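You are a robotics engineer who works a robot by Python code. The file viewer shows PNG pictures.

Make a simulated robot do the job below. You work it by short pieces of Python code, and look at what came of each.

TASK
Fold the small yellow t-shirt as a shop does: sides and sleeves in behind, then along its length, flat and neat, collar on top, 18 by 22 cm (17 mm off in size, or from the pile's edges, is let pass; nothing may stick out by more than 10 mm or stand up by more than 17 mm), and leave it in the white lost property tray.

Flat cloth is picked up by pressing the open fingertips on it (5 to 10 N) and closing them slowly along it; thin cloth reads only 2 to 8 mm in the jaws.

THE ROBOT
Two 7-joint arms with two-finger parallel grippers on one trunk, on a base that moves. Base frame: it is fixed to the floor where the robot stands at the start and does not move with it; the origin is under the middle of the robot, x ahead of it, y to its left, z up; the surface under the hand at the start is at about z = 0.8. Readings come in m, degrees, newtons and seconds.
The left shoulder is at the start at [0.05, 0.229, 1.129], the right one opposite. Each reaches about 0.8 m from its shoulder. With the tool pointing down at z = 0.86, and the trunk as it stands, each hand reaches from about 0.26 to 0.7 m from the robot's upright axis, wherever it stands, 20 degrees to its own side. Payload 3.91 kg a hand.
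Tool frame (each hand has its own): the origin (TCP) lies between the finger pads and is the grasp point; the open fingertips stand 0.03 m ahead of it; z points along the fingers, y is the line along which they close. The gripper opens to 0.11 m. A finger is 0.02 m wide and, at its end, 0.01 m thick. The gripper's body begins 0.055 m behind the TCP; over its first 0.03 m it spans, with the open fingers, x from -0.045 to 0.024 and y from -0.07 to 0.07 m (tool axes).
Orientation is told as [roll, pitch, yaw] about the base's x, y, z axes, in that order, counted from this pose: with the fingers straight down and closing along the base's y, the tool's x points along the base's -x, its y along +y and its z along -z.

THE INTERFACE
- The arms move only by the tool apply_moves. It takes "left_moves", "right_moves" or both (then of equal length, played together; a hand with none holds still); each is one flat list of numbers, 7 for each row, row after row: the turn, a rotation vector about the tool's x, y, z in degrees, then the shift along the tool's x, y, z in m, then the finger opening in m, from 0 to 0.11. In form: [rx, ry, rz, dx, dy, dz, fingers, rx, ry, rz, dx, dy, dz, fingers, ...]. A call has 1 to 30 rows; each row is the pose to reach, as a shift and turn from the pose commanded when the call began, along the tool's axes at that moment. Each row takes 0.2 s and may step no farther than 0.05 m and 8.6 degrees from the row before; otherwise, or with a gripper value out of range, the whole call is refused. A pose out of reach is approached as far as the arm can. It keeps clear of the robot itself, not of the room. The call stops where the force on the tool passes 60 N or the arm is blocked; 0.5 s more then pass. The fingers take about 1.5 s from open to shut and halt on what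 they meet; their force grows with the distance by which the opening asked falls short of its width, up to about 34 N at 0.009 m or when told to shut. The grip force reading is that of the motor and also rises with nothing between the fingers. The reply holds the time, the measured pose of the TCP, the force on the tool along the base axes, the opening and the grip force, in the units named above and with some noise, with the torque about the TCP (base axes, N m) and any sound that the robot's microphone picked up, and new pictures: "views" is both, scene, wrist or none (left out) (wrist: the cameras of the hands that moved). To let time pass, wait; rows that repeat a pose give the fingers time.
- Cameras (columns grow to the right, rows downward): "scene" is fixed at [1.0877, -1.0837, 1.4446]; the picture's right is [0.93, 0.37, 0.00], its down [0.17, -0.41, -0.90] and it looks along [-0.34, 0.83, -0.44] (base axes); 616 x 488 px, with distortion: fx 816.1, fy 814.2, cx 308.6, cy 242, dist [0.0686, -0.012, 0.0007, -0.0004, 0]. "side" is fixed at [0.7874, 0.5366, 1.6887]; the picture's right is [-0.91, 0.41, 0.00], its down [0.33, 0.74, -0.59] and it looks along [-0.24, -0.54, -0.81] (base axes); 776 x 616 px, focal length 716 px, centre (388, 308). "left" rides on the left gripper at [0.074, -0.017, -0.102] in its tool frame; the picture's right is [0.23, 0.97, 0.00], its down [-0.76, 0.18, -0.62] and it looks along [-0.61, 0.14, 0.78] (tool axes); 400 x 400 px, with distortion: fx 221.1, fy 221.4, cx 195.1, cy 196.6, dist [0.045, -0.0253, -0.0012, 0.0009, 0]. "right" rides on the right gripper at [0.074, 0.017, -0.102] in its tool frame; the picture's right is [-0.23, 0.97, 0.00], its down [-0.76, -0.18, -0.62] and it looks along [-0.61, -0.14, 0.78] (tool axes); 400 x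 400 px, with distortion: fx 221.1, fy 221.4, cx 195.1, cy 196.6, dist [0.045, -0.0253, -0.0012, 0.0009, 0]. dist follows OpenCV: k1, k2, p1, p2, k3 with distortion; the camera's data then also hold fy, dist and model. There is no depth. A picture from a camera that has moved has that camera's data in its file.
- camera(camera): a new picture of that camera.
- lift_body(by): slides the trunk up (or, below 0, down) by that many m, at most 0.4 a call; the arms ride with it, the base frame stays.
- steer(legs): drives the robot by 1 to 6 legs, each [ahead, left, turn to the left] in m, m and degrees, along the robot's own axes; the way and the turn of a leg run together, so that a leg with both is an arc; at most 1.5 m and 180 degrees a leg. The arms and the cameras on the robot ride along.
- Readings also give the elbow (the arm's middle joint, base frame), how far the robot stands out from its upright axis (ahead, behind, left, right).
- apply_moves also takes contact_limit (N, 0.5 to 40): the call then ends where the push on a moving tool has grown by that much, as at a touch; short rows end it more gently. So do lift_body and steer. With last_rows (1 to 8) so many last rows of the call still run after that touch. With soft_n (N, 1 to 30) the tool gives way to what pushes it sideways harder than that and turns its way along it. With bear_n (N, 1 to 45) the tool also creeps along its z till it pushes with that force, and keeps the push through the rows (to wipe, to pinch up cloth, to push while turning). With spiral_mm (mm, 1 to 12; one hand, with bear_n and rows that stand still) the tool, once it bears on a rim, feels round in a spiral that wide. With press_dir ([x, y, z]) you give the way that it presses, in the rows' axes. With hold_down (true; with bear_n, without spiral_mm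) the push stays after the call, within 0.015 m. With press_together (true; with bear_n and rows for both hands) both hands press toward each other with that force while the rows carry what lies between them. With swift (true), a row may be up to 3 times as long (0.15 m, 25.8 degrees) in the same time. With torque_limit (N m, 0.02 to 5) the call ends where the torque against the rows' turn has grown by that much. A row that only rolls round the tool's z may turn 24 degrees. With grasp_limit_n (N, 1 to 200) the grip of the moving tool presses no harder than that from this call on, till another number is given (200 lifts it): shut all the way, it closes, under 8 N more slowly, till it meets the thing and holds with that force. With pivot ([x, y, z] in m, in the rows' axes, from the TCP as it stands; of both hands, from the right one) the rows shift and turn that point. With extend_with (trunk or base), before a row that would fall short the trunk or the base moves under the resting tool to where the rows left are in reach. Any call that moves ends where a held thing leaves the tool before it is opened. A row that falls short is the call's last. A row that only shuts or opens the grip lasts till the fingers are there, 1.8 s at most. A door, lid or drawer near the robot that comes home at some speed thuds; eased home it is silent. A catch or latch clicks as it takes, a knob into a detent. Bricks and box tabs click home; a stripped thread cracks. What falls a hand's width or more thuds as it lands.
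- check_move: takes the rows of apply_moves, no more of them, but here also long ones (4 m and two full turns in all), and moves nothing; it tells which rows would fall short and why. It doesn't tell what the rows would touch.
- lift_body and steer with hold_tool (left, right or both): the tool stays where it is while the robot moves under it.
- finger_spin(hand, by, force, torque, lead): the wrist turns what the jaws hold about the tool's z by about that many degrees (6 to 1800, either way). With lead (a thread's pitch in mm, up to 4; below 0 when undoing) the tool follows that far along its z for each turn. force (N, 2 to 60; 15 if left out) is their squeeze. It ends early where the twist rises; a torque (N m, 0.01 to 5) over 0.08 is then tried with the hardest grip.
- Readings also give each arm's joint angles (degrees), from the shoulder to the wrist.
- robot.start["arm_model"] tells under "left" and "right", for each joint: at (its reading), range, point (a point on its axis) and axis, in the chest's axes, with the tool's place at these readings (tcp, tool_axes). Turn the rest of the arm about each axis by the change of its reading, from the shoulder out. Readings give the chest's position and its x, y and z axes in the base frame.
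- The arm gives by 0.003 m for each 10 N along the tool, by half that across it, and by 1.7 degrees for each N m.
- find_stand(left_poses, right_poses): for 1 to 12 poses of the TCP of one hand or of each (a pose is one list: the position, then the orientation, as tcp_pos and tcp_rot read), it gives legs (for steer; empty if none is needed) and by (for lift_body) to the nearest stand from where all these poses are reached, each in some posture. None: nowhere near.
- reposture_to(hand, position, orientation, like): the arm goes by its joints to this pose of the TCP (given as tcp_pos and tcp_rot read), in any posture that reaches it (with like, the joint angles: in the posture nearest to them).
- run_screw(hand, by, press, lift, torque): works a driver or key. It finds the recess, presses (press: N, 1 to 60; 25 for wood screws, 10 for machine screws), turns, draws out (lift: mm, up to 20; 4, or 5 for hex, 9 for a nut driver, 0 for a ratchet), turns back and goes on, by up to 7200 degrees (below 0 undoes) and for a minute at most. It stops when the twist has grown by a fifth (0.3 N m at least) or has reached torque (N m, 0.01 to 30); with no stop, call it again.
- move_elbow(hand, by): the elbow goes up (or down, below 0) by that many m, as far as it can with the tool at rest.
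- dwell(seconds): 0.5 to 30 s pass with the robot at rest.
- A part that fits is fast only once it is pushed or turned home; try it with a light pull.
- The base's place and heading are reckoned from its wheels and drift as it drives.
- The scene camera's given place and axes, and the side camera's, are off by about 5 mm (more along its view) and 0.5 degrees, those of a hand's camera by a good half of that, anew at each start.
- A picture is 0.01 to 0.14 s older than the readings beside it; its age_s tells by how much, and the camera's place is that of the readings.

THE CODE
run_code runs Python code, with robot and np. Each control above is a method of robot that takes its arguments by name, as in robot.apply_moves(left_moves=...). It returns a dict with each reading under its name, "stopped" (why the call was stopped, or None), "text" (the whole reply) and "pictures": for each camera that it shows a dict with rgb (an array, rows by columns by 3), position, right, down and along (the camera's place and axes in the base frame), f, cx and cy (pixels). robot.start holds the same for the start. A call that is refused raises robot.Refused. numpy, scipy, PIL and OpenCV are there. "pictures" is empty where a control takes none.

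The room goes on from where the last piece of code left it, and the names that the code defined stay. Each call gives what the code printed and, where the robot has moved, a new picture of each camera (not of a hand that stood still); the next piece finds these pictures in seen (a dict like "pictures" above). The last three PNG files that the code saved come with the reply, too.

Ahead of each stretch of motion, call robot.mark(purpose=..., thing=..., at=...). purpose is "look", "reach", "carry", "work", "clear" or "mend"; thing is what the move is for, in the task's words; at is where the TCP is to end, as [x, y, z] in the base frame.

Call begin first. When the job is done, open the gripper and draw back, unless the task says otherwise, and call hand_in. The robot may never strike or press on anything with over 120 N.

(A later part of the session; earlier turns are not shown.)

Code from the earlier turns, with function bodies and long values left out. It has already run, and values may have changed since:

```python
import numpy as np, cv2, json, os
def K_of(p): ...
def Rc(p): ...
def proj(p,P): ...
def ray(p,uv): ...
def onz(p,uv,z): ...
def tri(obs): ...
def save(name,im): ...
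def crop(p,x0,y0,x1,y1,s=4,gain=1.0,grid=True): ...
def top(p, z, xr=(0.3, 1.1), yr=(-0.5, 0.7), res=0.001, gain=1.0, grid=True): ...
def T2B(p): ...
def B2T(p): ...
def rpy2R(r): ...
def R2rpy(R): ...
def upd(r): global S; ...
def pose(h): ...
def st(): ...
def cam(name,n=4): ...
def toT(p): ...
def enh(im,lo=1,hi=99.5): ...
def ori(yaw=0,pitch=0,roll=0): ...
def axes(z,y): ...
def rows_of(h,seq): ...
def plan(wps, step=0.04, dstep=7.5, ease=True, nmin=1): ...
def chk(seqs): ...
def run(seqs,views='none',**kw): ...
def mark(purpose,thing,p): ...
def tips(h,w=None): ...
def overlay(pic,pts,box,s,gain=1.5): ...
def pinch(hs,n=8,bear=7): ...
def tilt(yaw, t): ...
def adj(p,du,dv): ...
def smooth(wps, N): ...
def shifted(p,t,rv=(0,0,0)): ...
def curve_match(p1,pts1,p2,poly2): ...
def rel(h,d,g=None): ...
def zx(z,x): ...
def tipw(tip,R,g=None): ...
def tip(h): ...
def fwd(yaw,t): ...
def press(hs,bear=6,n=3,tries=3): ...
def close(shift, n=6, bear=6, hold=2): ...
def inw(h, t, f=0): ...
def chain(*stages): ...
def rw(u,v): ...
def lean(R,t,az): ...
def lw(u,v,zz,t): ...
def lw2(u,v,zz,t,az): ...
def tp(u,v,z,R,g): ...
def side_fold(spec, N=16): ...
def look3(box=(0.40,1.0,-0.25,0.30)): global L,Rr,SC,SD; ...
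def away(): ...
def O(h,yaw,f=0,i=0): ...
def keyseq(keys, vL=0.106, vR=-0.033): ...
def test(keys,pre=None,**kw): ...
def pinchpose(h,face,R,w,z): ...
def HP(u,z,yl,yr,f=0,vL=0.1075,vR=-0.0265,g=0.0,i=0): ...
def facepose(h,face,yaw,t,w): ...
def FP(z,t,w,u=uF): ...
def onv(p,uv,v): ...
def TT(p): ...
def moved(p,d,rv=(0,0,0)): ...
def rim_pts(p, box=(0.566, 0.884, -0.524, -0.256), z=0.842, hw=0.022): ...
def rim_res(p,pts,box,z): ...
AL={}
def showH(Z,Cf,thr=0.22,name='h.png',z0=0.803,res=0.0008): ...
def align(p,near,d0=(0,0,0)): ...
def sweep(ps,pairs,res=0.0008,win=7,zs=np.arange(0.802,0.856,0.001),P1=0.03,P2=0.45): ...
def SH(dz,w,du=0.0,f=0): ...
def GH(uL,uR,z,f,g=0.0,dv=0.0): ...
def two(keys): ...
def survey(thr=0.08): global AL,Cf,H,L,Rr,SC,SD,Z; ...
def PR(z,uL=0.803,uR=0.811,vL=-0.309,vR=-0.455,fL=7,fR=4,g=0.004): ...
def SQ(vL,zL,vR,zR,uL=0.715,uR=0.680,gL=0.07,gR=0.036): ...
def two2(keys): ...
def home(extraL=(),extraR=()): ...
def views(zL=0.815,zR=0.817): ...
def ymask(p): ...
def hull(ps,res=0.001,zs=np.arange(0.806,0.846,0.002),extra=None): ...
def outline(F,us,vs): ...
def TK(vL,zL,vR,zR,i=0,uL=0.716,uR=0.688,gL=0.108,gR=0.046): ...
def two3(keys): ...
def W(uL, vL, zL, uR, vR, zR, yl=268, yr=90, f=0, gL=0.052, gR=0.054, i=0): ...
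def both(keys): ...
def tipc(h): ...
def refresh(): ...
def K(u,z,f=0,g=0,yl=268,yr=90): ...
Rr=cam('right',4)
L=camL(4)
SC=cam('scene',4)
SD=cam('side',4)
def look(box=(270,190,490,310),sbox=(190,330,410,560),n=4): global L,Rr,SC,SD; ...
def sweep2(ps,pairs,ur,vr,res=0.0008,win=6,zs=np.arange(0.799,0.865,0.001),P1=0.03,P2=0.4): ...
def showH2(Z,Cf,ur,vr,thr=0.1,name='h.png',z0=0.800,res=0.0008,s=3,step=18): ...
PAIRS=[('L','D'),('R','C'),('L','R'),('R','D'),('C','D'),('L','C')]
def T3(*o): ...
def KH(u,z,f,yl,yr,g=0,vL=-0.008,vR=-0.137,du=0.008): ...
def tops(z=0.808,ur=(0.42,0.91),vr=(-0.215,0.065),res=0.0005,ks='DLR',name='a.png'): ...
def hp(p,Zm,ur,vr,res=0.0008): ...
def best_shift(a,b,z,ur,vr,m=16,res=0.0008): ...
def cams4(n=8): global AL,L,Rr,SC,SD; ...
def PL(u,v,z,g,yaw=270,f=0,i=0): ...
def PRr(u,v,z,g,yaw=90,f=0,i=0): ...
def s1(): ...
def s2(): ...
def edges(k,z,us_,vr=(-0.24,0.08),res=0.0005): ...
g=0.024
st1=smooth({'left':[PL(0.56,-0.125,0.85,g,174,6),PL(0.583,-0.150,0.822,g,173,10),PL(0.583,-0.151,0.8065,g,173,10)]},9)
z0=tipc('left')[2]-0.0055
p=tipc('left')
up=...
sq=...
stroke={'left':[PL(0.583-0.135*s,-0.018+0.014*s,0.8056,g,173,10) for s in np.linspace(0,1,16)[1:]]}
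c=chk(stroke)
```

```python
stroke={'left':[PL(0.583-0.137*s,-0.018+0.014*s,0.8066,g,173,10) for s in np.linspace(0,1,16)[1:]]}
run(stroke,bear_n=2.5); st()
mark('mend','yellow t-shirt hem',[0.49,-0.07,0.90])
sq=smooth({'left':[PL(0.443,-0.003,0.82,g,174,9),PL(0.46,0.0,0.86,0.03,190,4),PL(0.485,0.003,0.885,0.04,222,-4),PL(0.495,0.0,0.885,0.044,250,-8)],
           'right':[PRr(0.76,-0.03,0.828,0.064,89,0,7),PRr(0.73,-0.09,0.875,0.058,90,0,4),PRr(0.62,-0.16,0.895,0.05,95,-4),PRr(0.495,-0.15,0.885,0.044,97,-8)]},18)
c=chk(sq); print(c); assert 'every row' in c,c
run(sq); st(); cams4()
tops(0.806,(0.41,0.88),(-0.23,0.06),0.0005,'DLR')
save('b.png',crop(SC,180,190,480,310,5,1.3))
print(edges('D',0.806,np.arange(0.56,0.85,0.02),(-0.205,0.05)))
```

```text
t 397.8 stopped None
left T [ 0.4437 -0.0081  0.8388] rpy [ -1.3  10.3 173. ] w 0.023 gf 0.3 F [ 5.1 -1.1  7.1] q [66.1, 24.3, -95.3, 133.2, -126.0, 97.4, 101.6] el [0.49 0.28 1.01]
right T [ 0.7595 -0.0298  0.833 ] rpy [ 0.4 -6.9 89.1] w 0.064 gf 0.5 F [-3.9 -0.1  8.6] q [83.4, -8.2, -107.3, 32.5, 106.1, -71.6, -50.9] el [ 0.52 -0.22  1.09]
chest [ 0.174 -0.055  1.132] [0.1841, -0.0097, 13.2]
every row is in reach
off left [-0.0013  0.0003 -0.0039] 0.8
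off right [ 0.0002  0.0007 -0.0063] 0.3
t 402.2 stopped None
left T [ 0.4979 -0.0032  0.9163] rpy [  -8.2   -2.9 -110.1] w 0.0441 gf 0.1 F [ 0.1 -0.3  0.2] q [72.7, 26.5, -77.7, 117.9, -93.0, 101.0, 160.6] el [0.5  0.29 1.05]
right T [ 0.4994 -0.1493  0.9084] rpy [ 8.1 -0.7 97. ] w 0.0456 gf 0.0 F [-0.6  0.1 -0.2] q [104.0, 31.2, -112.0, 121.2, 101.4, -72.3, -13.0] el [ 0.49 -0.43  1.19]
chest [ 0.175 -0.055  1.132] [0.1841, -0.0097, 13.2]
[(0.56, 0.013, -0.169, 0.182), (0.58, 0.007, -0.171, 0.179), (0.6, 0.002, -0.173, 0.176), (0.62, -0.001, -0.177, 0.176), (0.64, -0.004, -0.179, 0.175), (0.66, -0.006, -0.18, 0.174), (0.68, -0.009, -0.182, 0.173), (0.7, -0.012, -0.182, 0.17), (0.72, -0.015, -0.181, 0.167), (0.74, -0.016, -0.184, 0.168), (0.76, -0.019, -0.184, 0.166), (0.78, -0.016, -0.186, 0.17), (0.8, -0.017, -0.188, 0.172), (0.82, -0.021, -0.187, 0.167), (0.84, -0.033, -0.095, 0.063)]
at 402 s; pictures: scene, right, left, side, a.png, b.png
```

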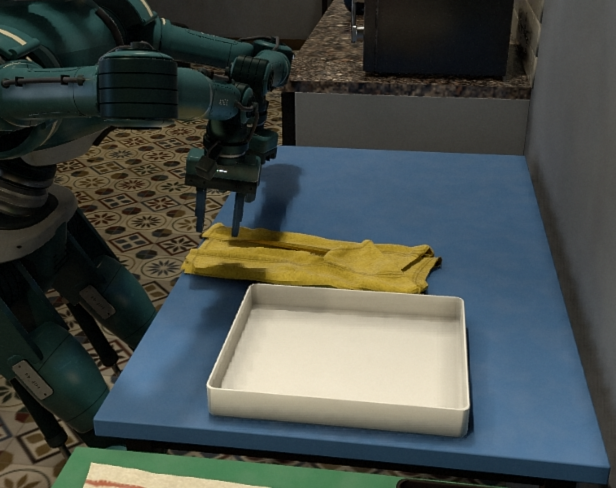

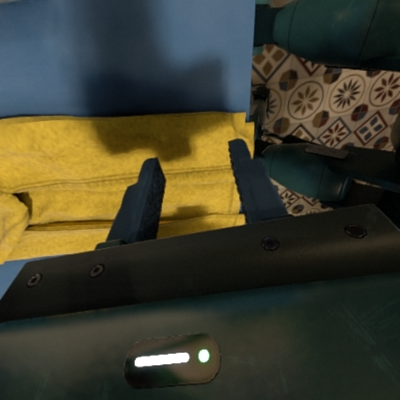

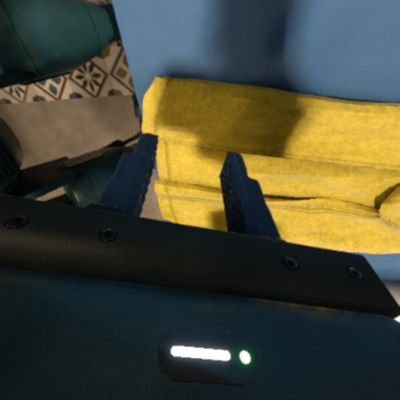

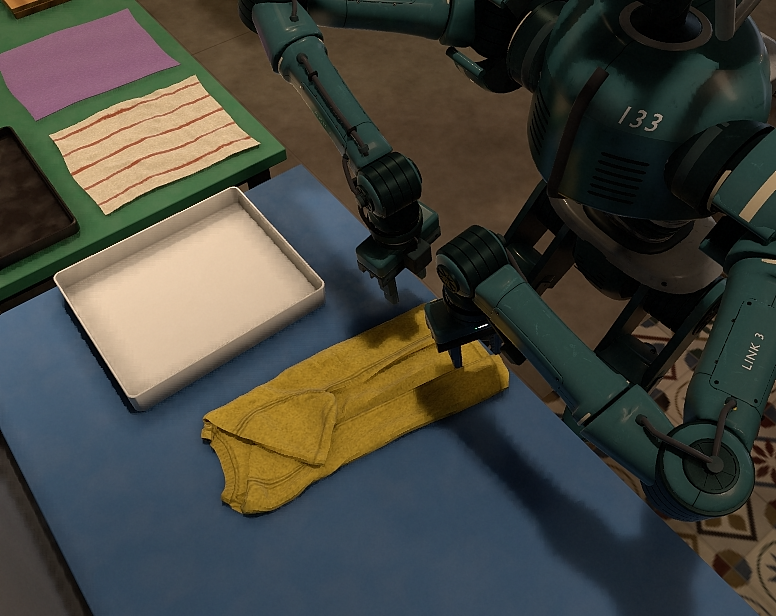

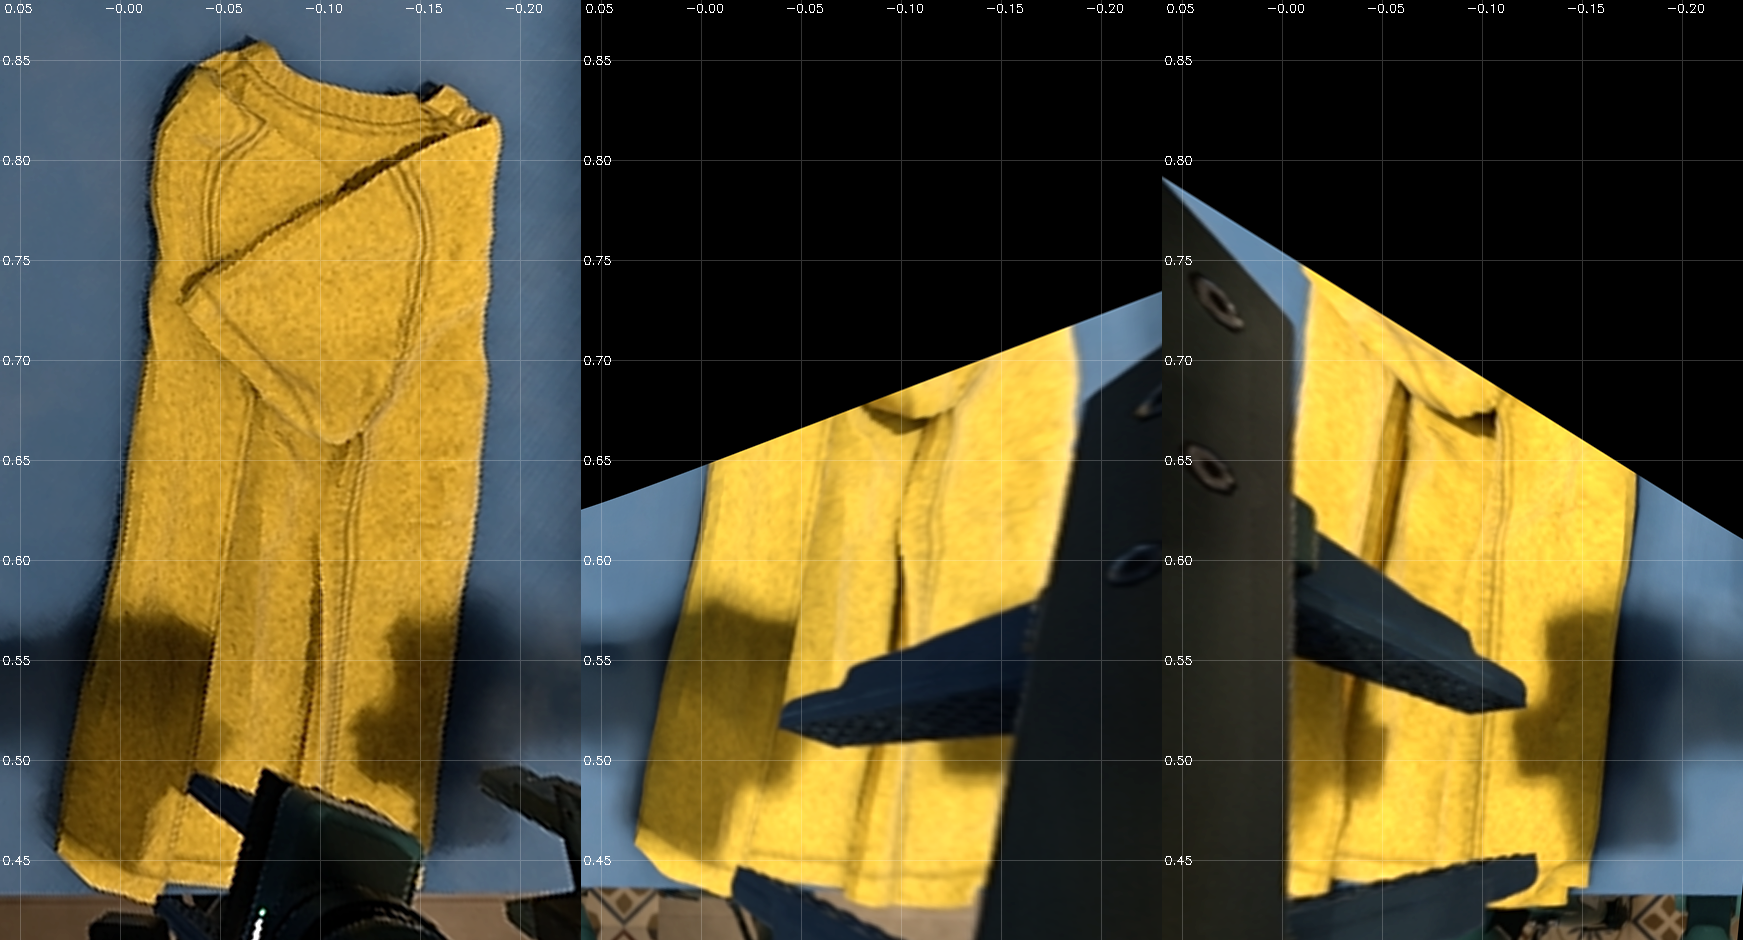

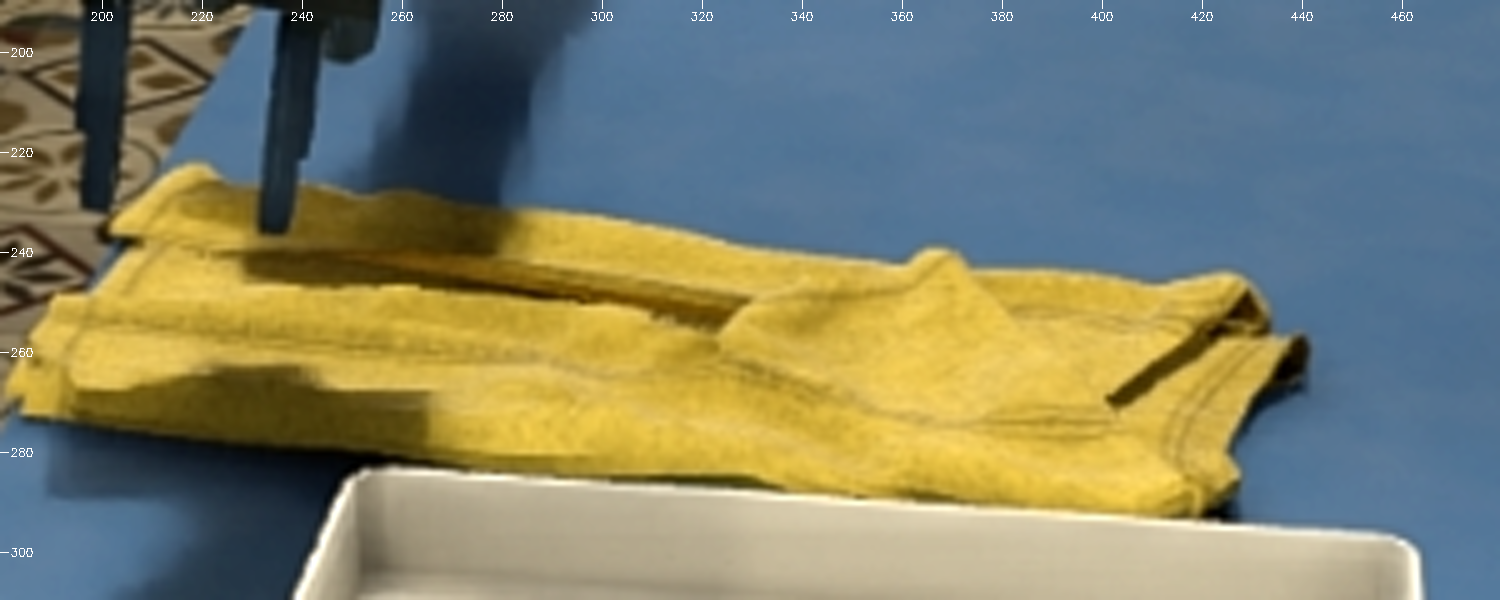

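```python
save('a.png',np.hstack([crop(L,120,55,230,165,7,1.3),crop(Rr,170,95,280,205,7,1.6)]))
save('b.png',np.hstack([crop(SC,180,210,250,280,11,1.4),crop(SD,455,335,525,405,11,1.6)]))
ur,vr=(0.41,0.88),(-0.21,0.06)
Z,Cf=sweep2(AL,PAIRS,ur,vr,zs=np.arange(0.799,0.84,0.001)); H=showH2(Z,Cf,ur,vr,thr=0.15)
```

```text
at 402 s; pictures: a.png, b.png, h.png
```

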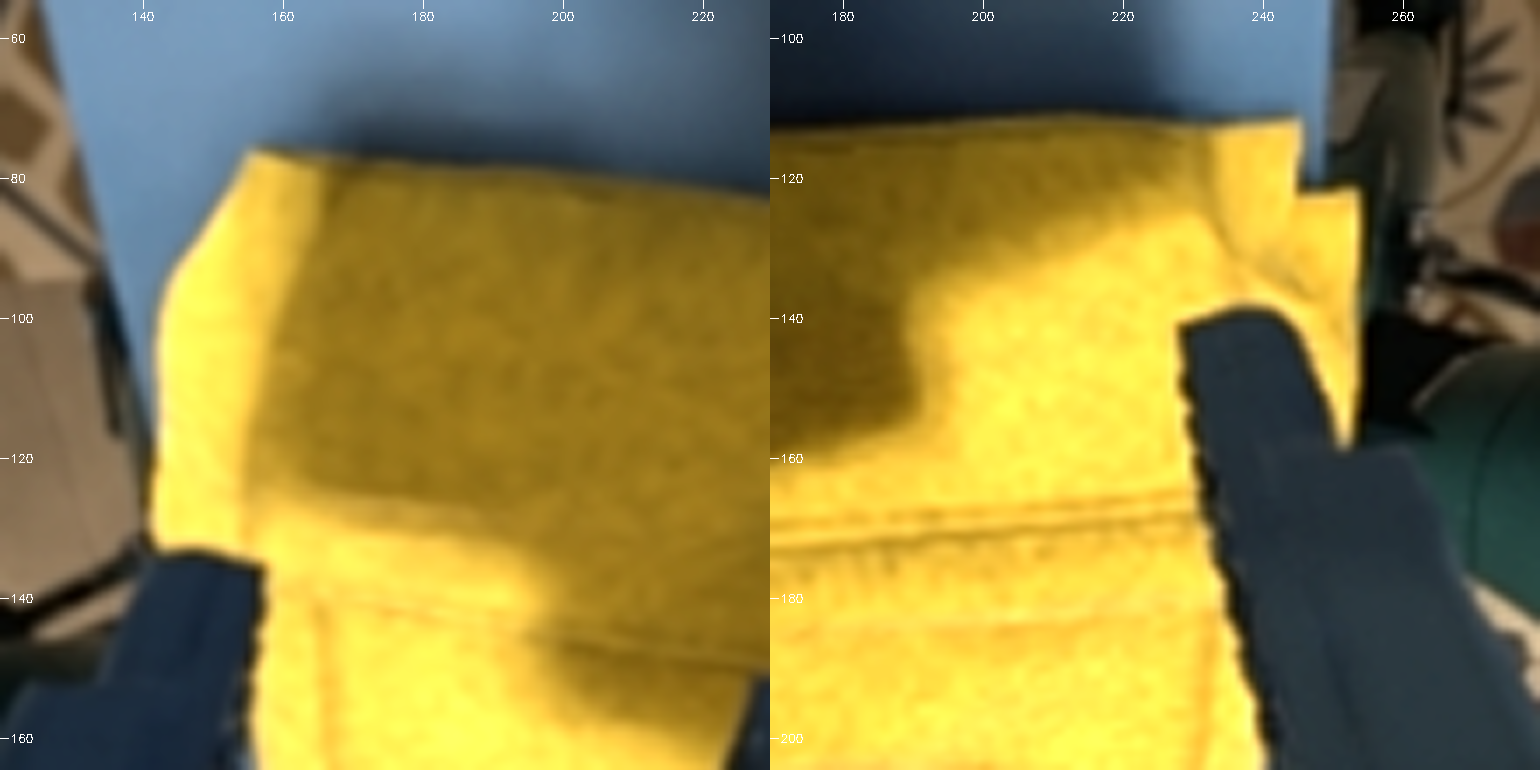

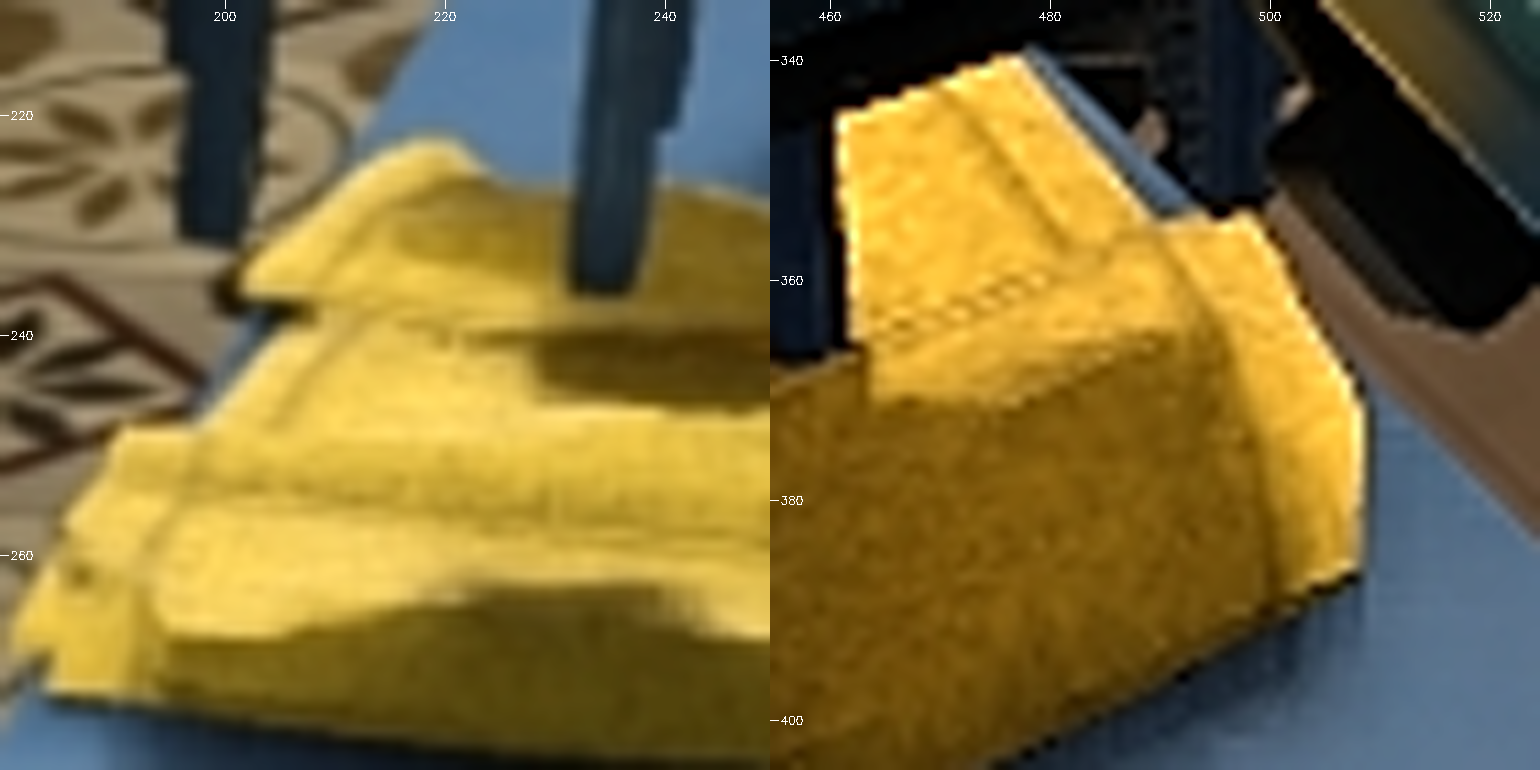

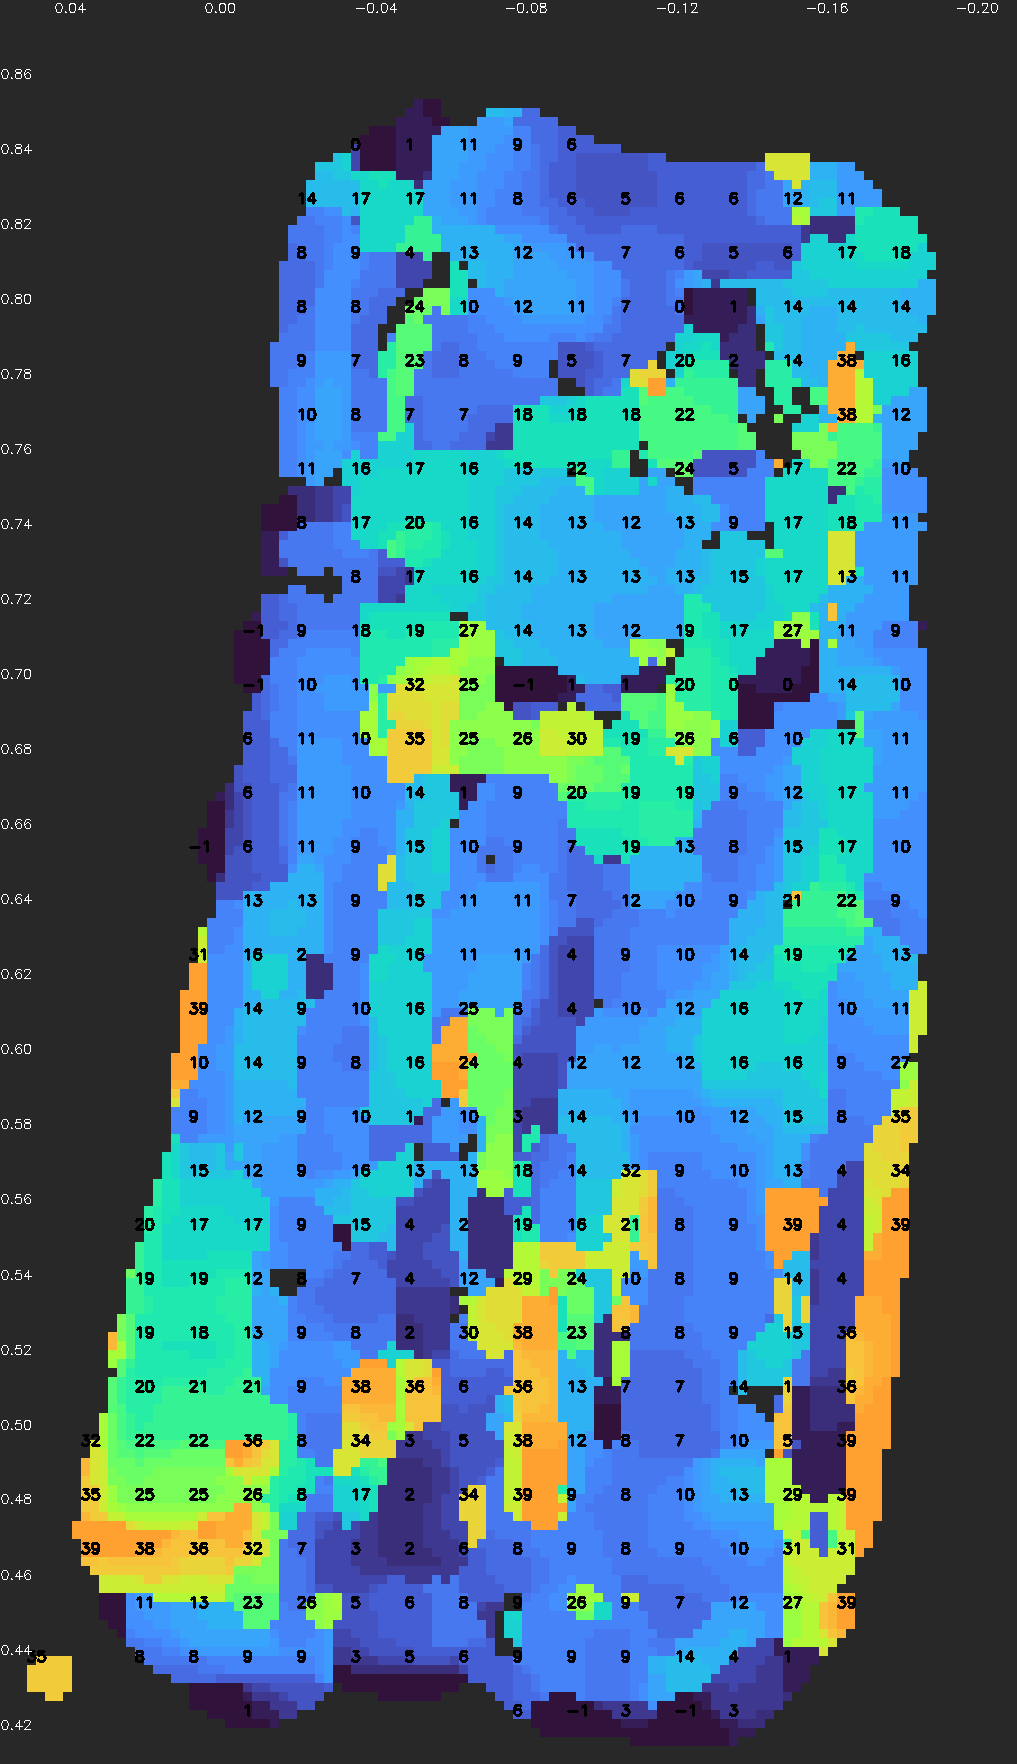

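```python
mark('mend','yellow t-shirt hem',[0.472,-0.065,0.835])
sq=smooth({'right':[PRr(0.475,-0.138,0.84,0.038,89,-2),PRr(0.468,-0.133,0.808,0.036,86,0),PRr(0.468,-0.133,0.8035,0.036,86,0),PRr(0.468,-0.133,0.803,0.036,86,0)],
           'left':[PL(0.484,0.045,0.86,0.04,250,-3),PL(0.482,0.052,0.818,0.036,249,0),PL(0.478,0.027,0.813,0.036,249,0),PL(0.475,0.004,0.8075,0.036,249,0)]},16)
c=chk(sq); print(c); assert 'every row' in c,c
run(sq); st(); cams4()
tops(0.805,(0.41,0.66),(-0.20,0.07),0.00045,'DLR')
save('b.png',np.hstack([crop(L,60,40,330,240,3,1.3),crop(Rr,80,40,350,240,3,1.6)]))
save('c.png',crop(SC,170,190,330,300,7,1.3))
```

```text
every row is in reach
t 405.8 stopped None
left T [4.748e-01 8.000e-04 8.432e-01] rpy [-1.000e-01  2.000e-01 -1.109e+02] w 0.0351 gf 0.1 F [-0.  -0.5  0.3] q [65.0, 28.2, -86.7, 124.8, -113.1, 95.4, 164.5] el [0.48 0.3  1.01]
right T [ 0.4676 -0.1332  0.8339] rpy [ 0.  -0.2 85.9] w 0.0355 gf 0.1 F [-0.2 -0.1  0.8] q [97.0, 24.5, -120.5, 127.1, 77.9, -64.1, 17.2] el [ 0.51 -0.4   1.16]
chest [ 0.175 -0.055  1.132] [0.1841, -0.0097, 13.2]
at 406 s; pictures: scene, right, left, side, a.png, b.png, c.png
```

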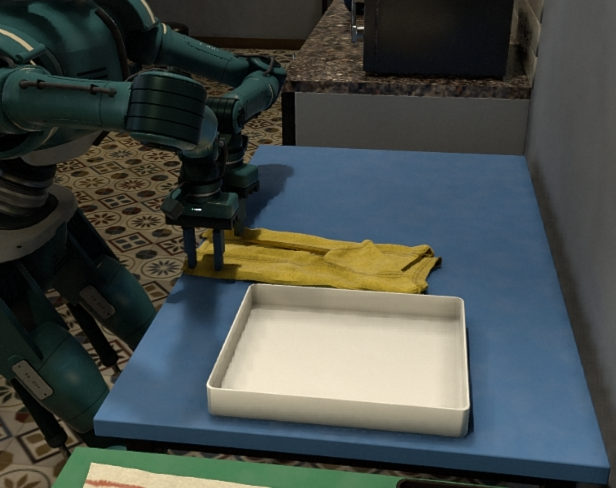

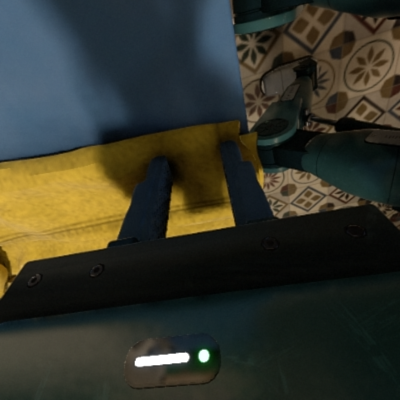

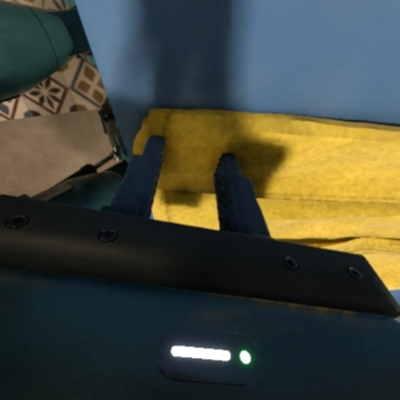

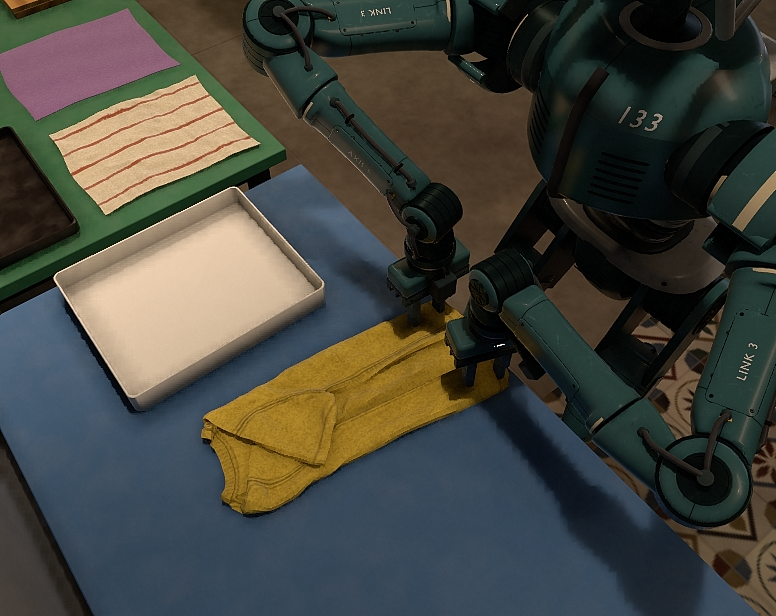

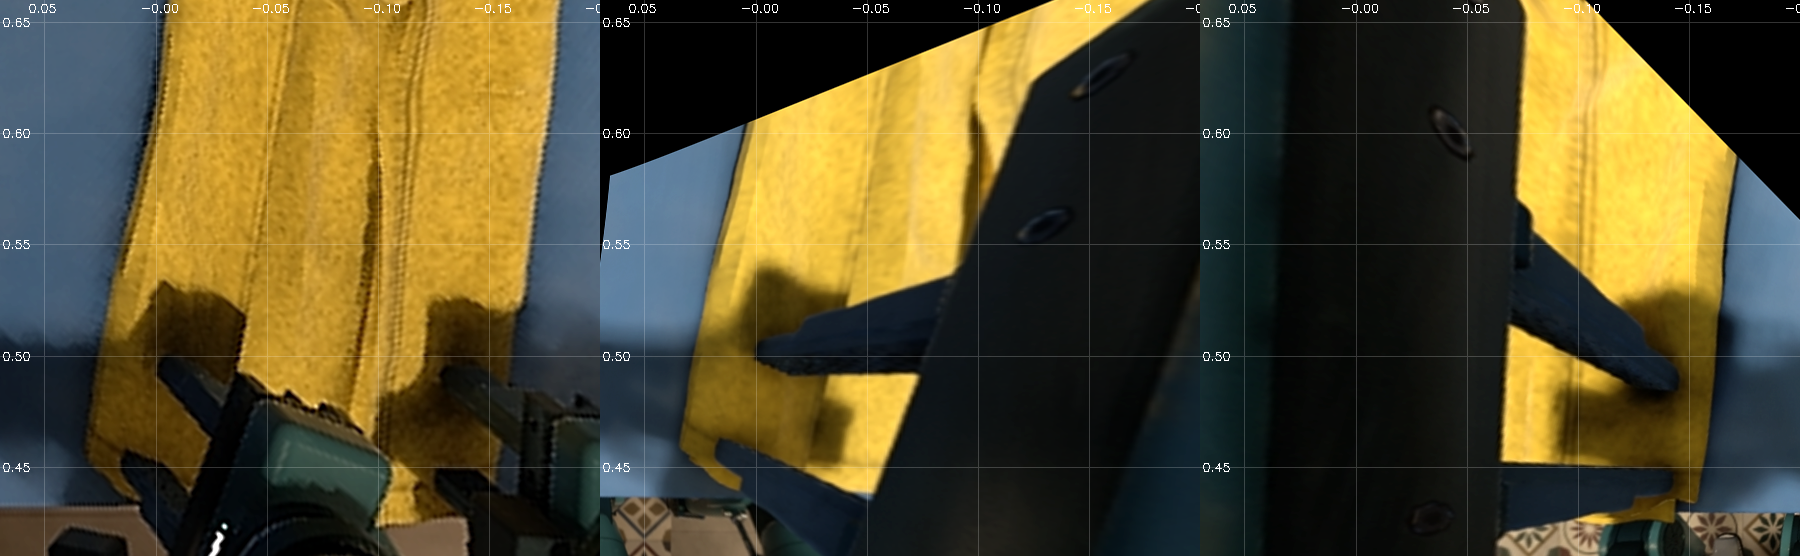

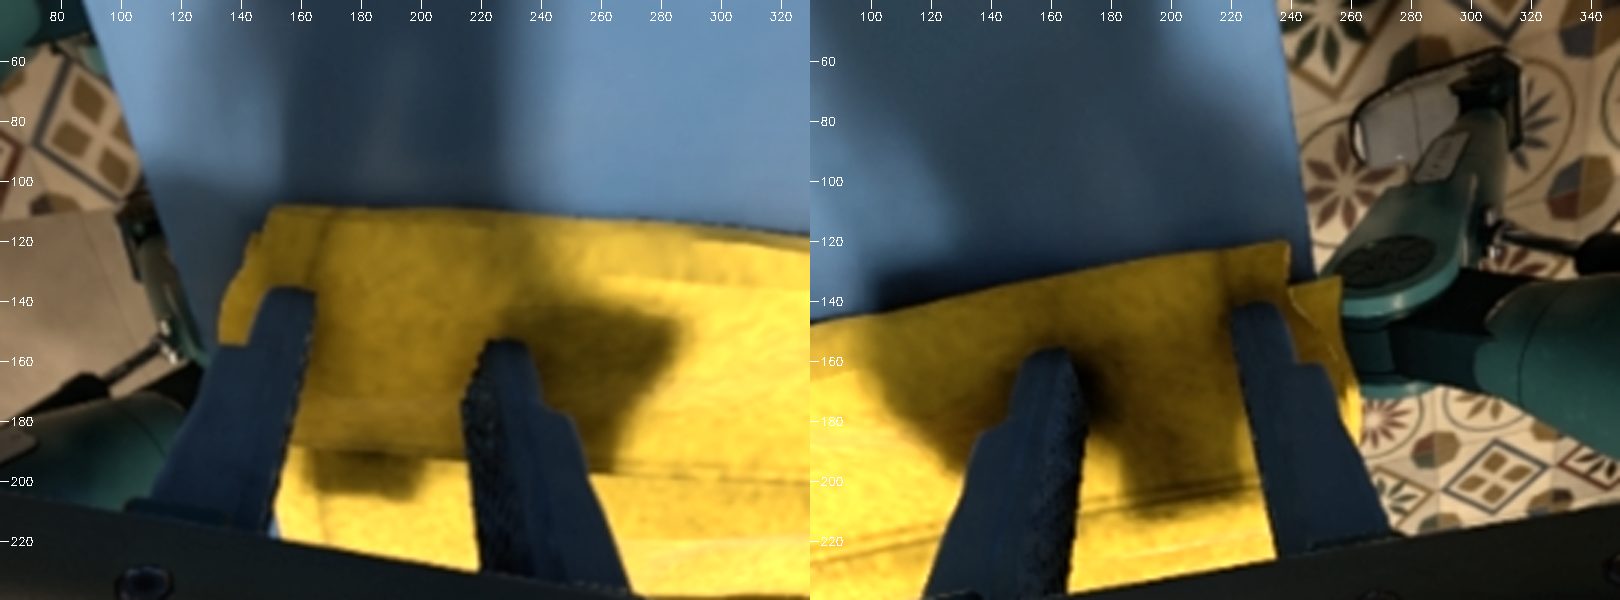

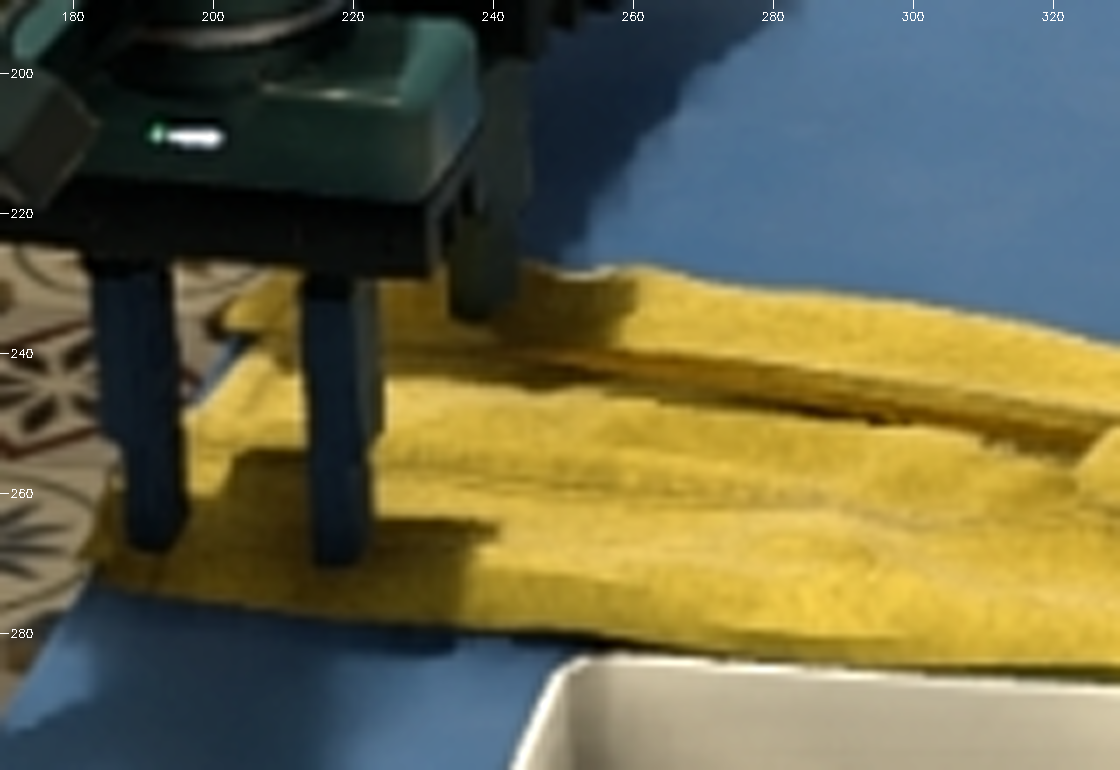

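```python
mark('mend','yellow t-shirt left flap',[0.475,-0.02,0.845])
press(['right'],6,3)
ks=[PL(0.475,0.002,0.8058,0.036*s,249,0) for s in (1,0.8,0.6,0.4,0.2,0,0,0)]
run({'left':ks}); st()
run(smooth({'left':[PL(0.475,-0.002,0.814,0,249,0),PL(0.476,-0.010,0.819,0,249,0)]},4)); st(); cams4(6)
tops(0.805,(0.41,0.66),(-0.20,0.07),0.00045,'DLR')
save('b.png',np.hstack([crop(L,60,40,330,240,3,1.3),crop(SD,420,330,530,412,7.3,1.6)[:598]])[:598] if False else crop(L,60,40,330,240,4,1.4))
save('c.png',crop(SC,170,190,330,300,7,1.3))
```

```text
press {'right': (np.float64(0.8324), array([-0.4, -0.7,  5.5]))}
t 413.9 stopped None
left T [ 0.4745 -0.0013  0.8422] rpy [   0.     0.2 -110.9] w 0.002 gf 32.4 F [ 0.1 -0.2  0.3] q [64.8, 27.8, -86.9, 124.5, -113.4, 95.4, 164.8] el [0.49 0.3  1.01]
right T [ 0.4677 -0.1331  0.8325] rpy [ 0.  -0.3 86. ] w 0.0355 gf 0.1 F [-0.6 -0.6  5. ] q [96.8, 24.4, -120.5, 127.0, 77.6, -64.0, 17.2] el [ 0.51 -0.4   1.16]
chest [ 0.175 -0.055  1.132] [0.1841, -0.0097, 13.2]
t 415.0 stopped None
left T [ 0.4756 -0.0133  0.855 ] rpy [   0.     0.2 -110.9] w 0.002 gf 32.5 F [ 0.2 -0.4  0.1] q [66.0, 25.2, -85.5, 123.7, -111.4, 97.0, 166.0] el [0.49 0.28 1.02]
right T [ 0.4677 -0.1331  0.8325] rpy [ 0.  -0.3 86. ] w 0.0355 gf 0.0 F [-0.5 -0.4  5.1] q [96.8, 24.4, -120.5, 127.0, 77.6, -64.0, 17.2] el [ 0.51 -0.4   1.16]
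chest [ 0.175 -0.055  1.132] [0.1841, -0.0097, 13.2]
at 415 s; pictures: scene, left, side, a.png, b.png, c.png
```

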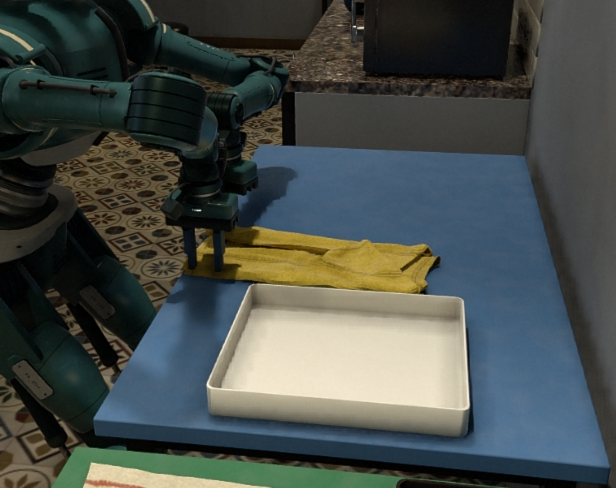

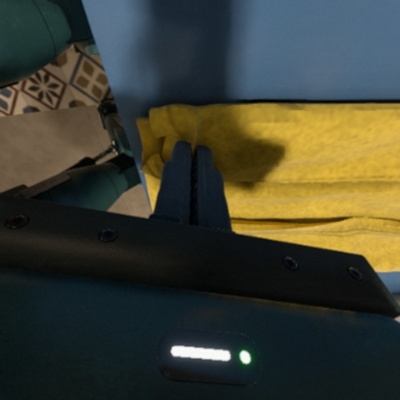

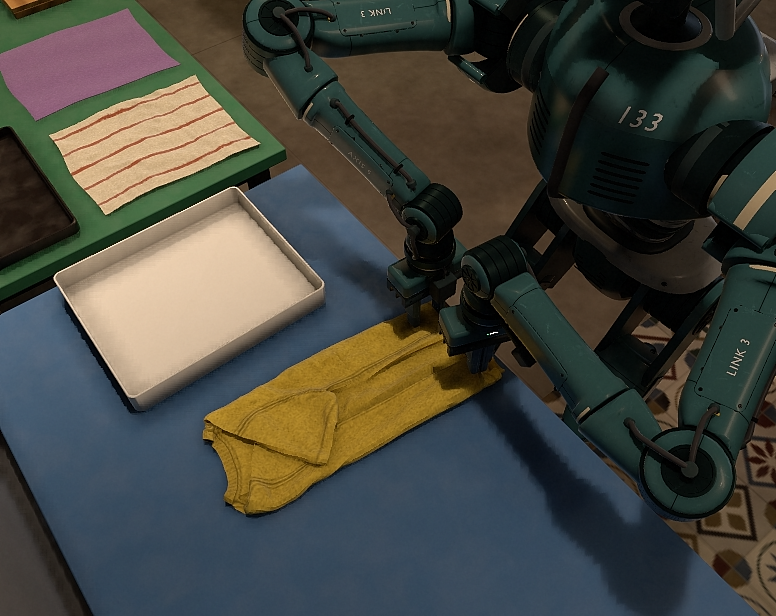

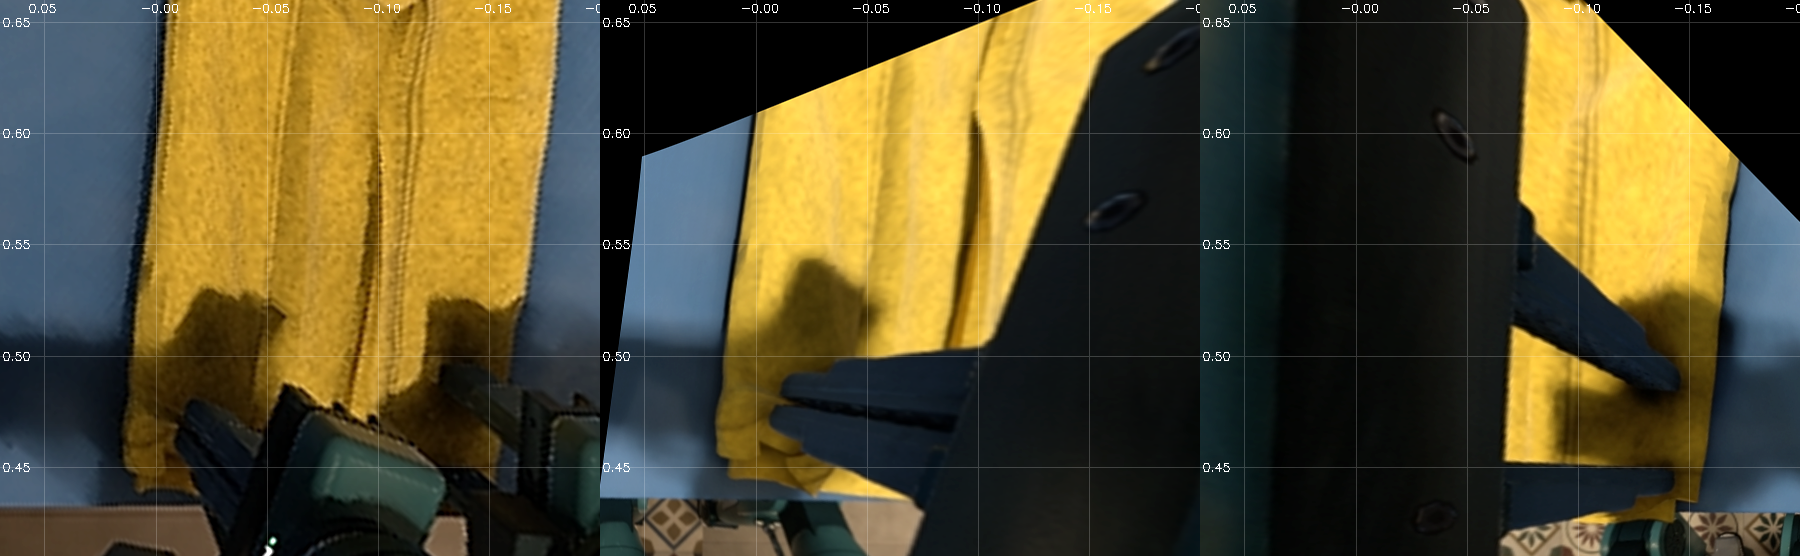

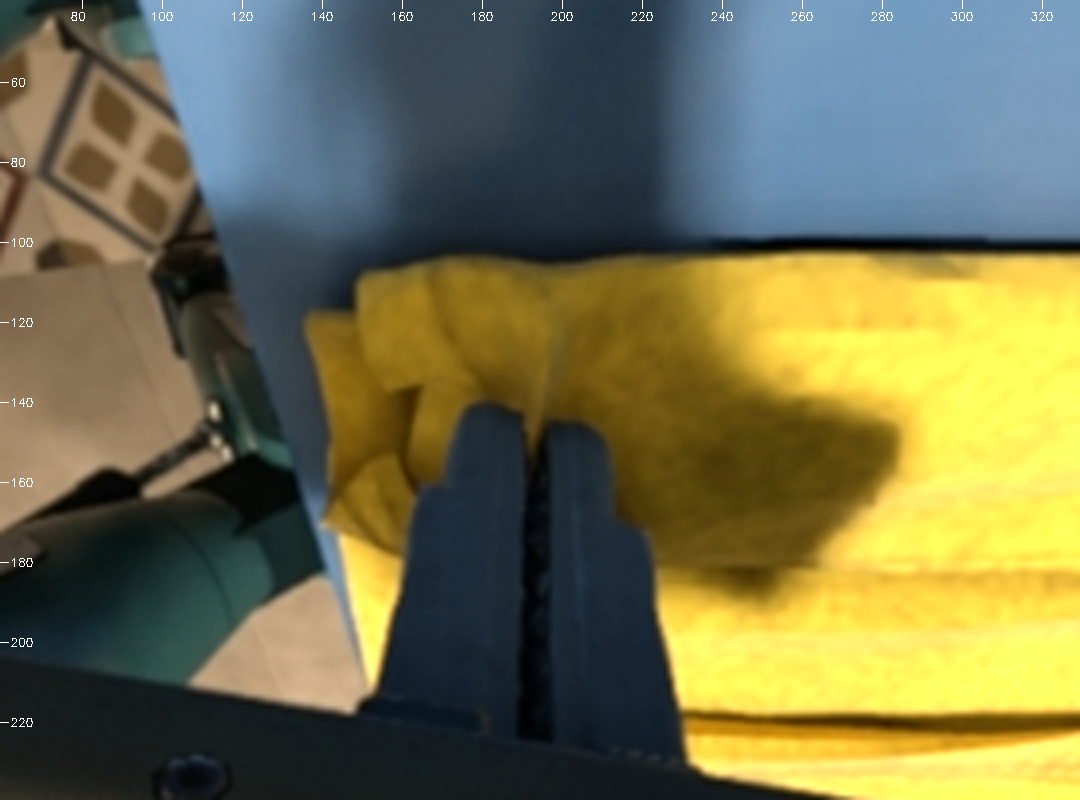

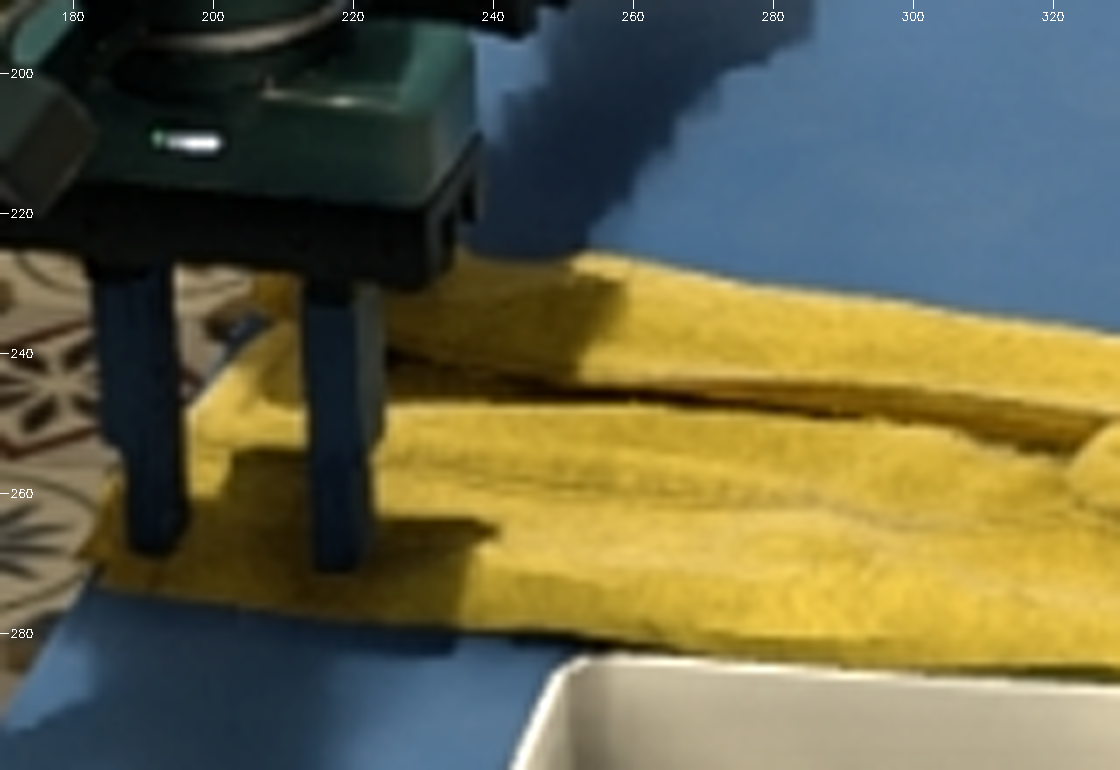

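```python
ks=[PL(0.4755,-0.015,0.815,0,249),PL(0.475,-0.017,0.808,0,249),PL(0.474,-0.017,0.8055,0.012,249),PL(0.473,-0.017,0.805,0.025,249),PL(0.473,-0.017,0.805,0.036,249),PL(0.473,-0.017,0.812,0.037,249),PL(0.473,-0.011,0.816,0.037,249),PL(0.473,-0.006,0.812,0.037,249),PL(0.473,-0.006,0.8035,0.037,249),PL(0.473,-0.006,0.8022,0.037,249)]
c=chk({'left':ks}); assert 'every row' in c,c
run({'left':ks}); press(['left'],6,3); st(); cams4(6)
tops(0.803,(0.41,0.66),(-0.20,0.07),0.00045,'DLR')
save('b.png',crop(L,60,40,330,240,4,1.4))
```

```text
press {'left': (np.float64(0.8391), array([-0.8, -0.1,  4.4]))}
t 417.6 stopped None
left T [ 0.4727 -0.0095  0.8391] rpy [-1.00e-01  3.00e-01 -1.11e+02] w 0.0359 gf 0.0 F [-0.8 -0.1  4.4] q [64.2, 26.0, -87.0, 123.5, -114.0, 95.7, 165.3] el [0.49 0.29 1.01]
right T [ 0.4677 -0.1331  0.8326] rpy [ 0.  -0.3 86. ] w 0.0355 gf 0.0 F [-0.4 -0.4  4.6] q [96.8, 24.4, -120.6, 127.0, 77.6, -64.0, 17.2] el [ 0.51 -0.4   1.16]
chest [ 0.174 -0.055  1.132] [0.184, -0.0097, 13.2]
at 418 s; pictures: scene, left, side, a.png, b.png
```

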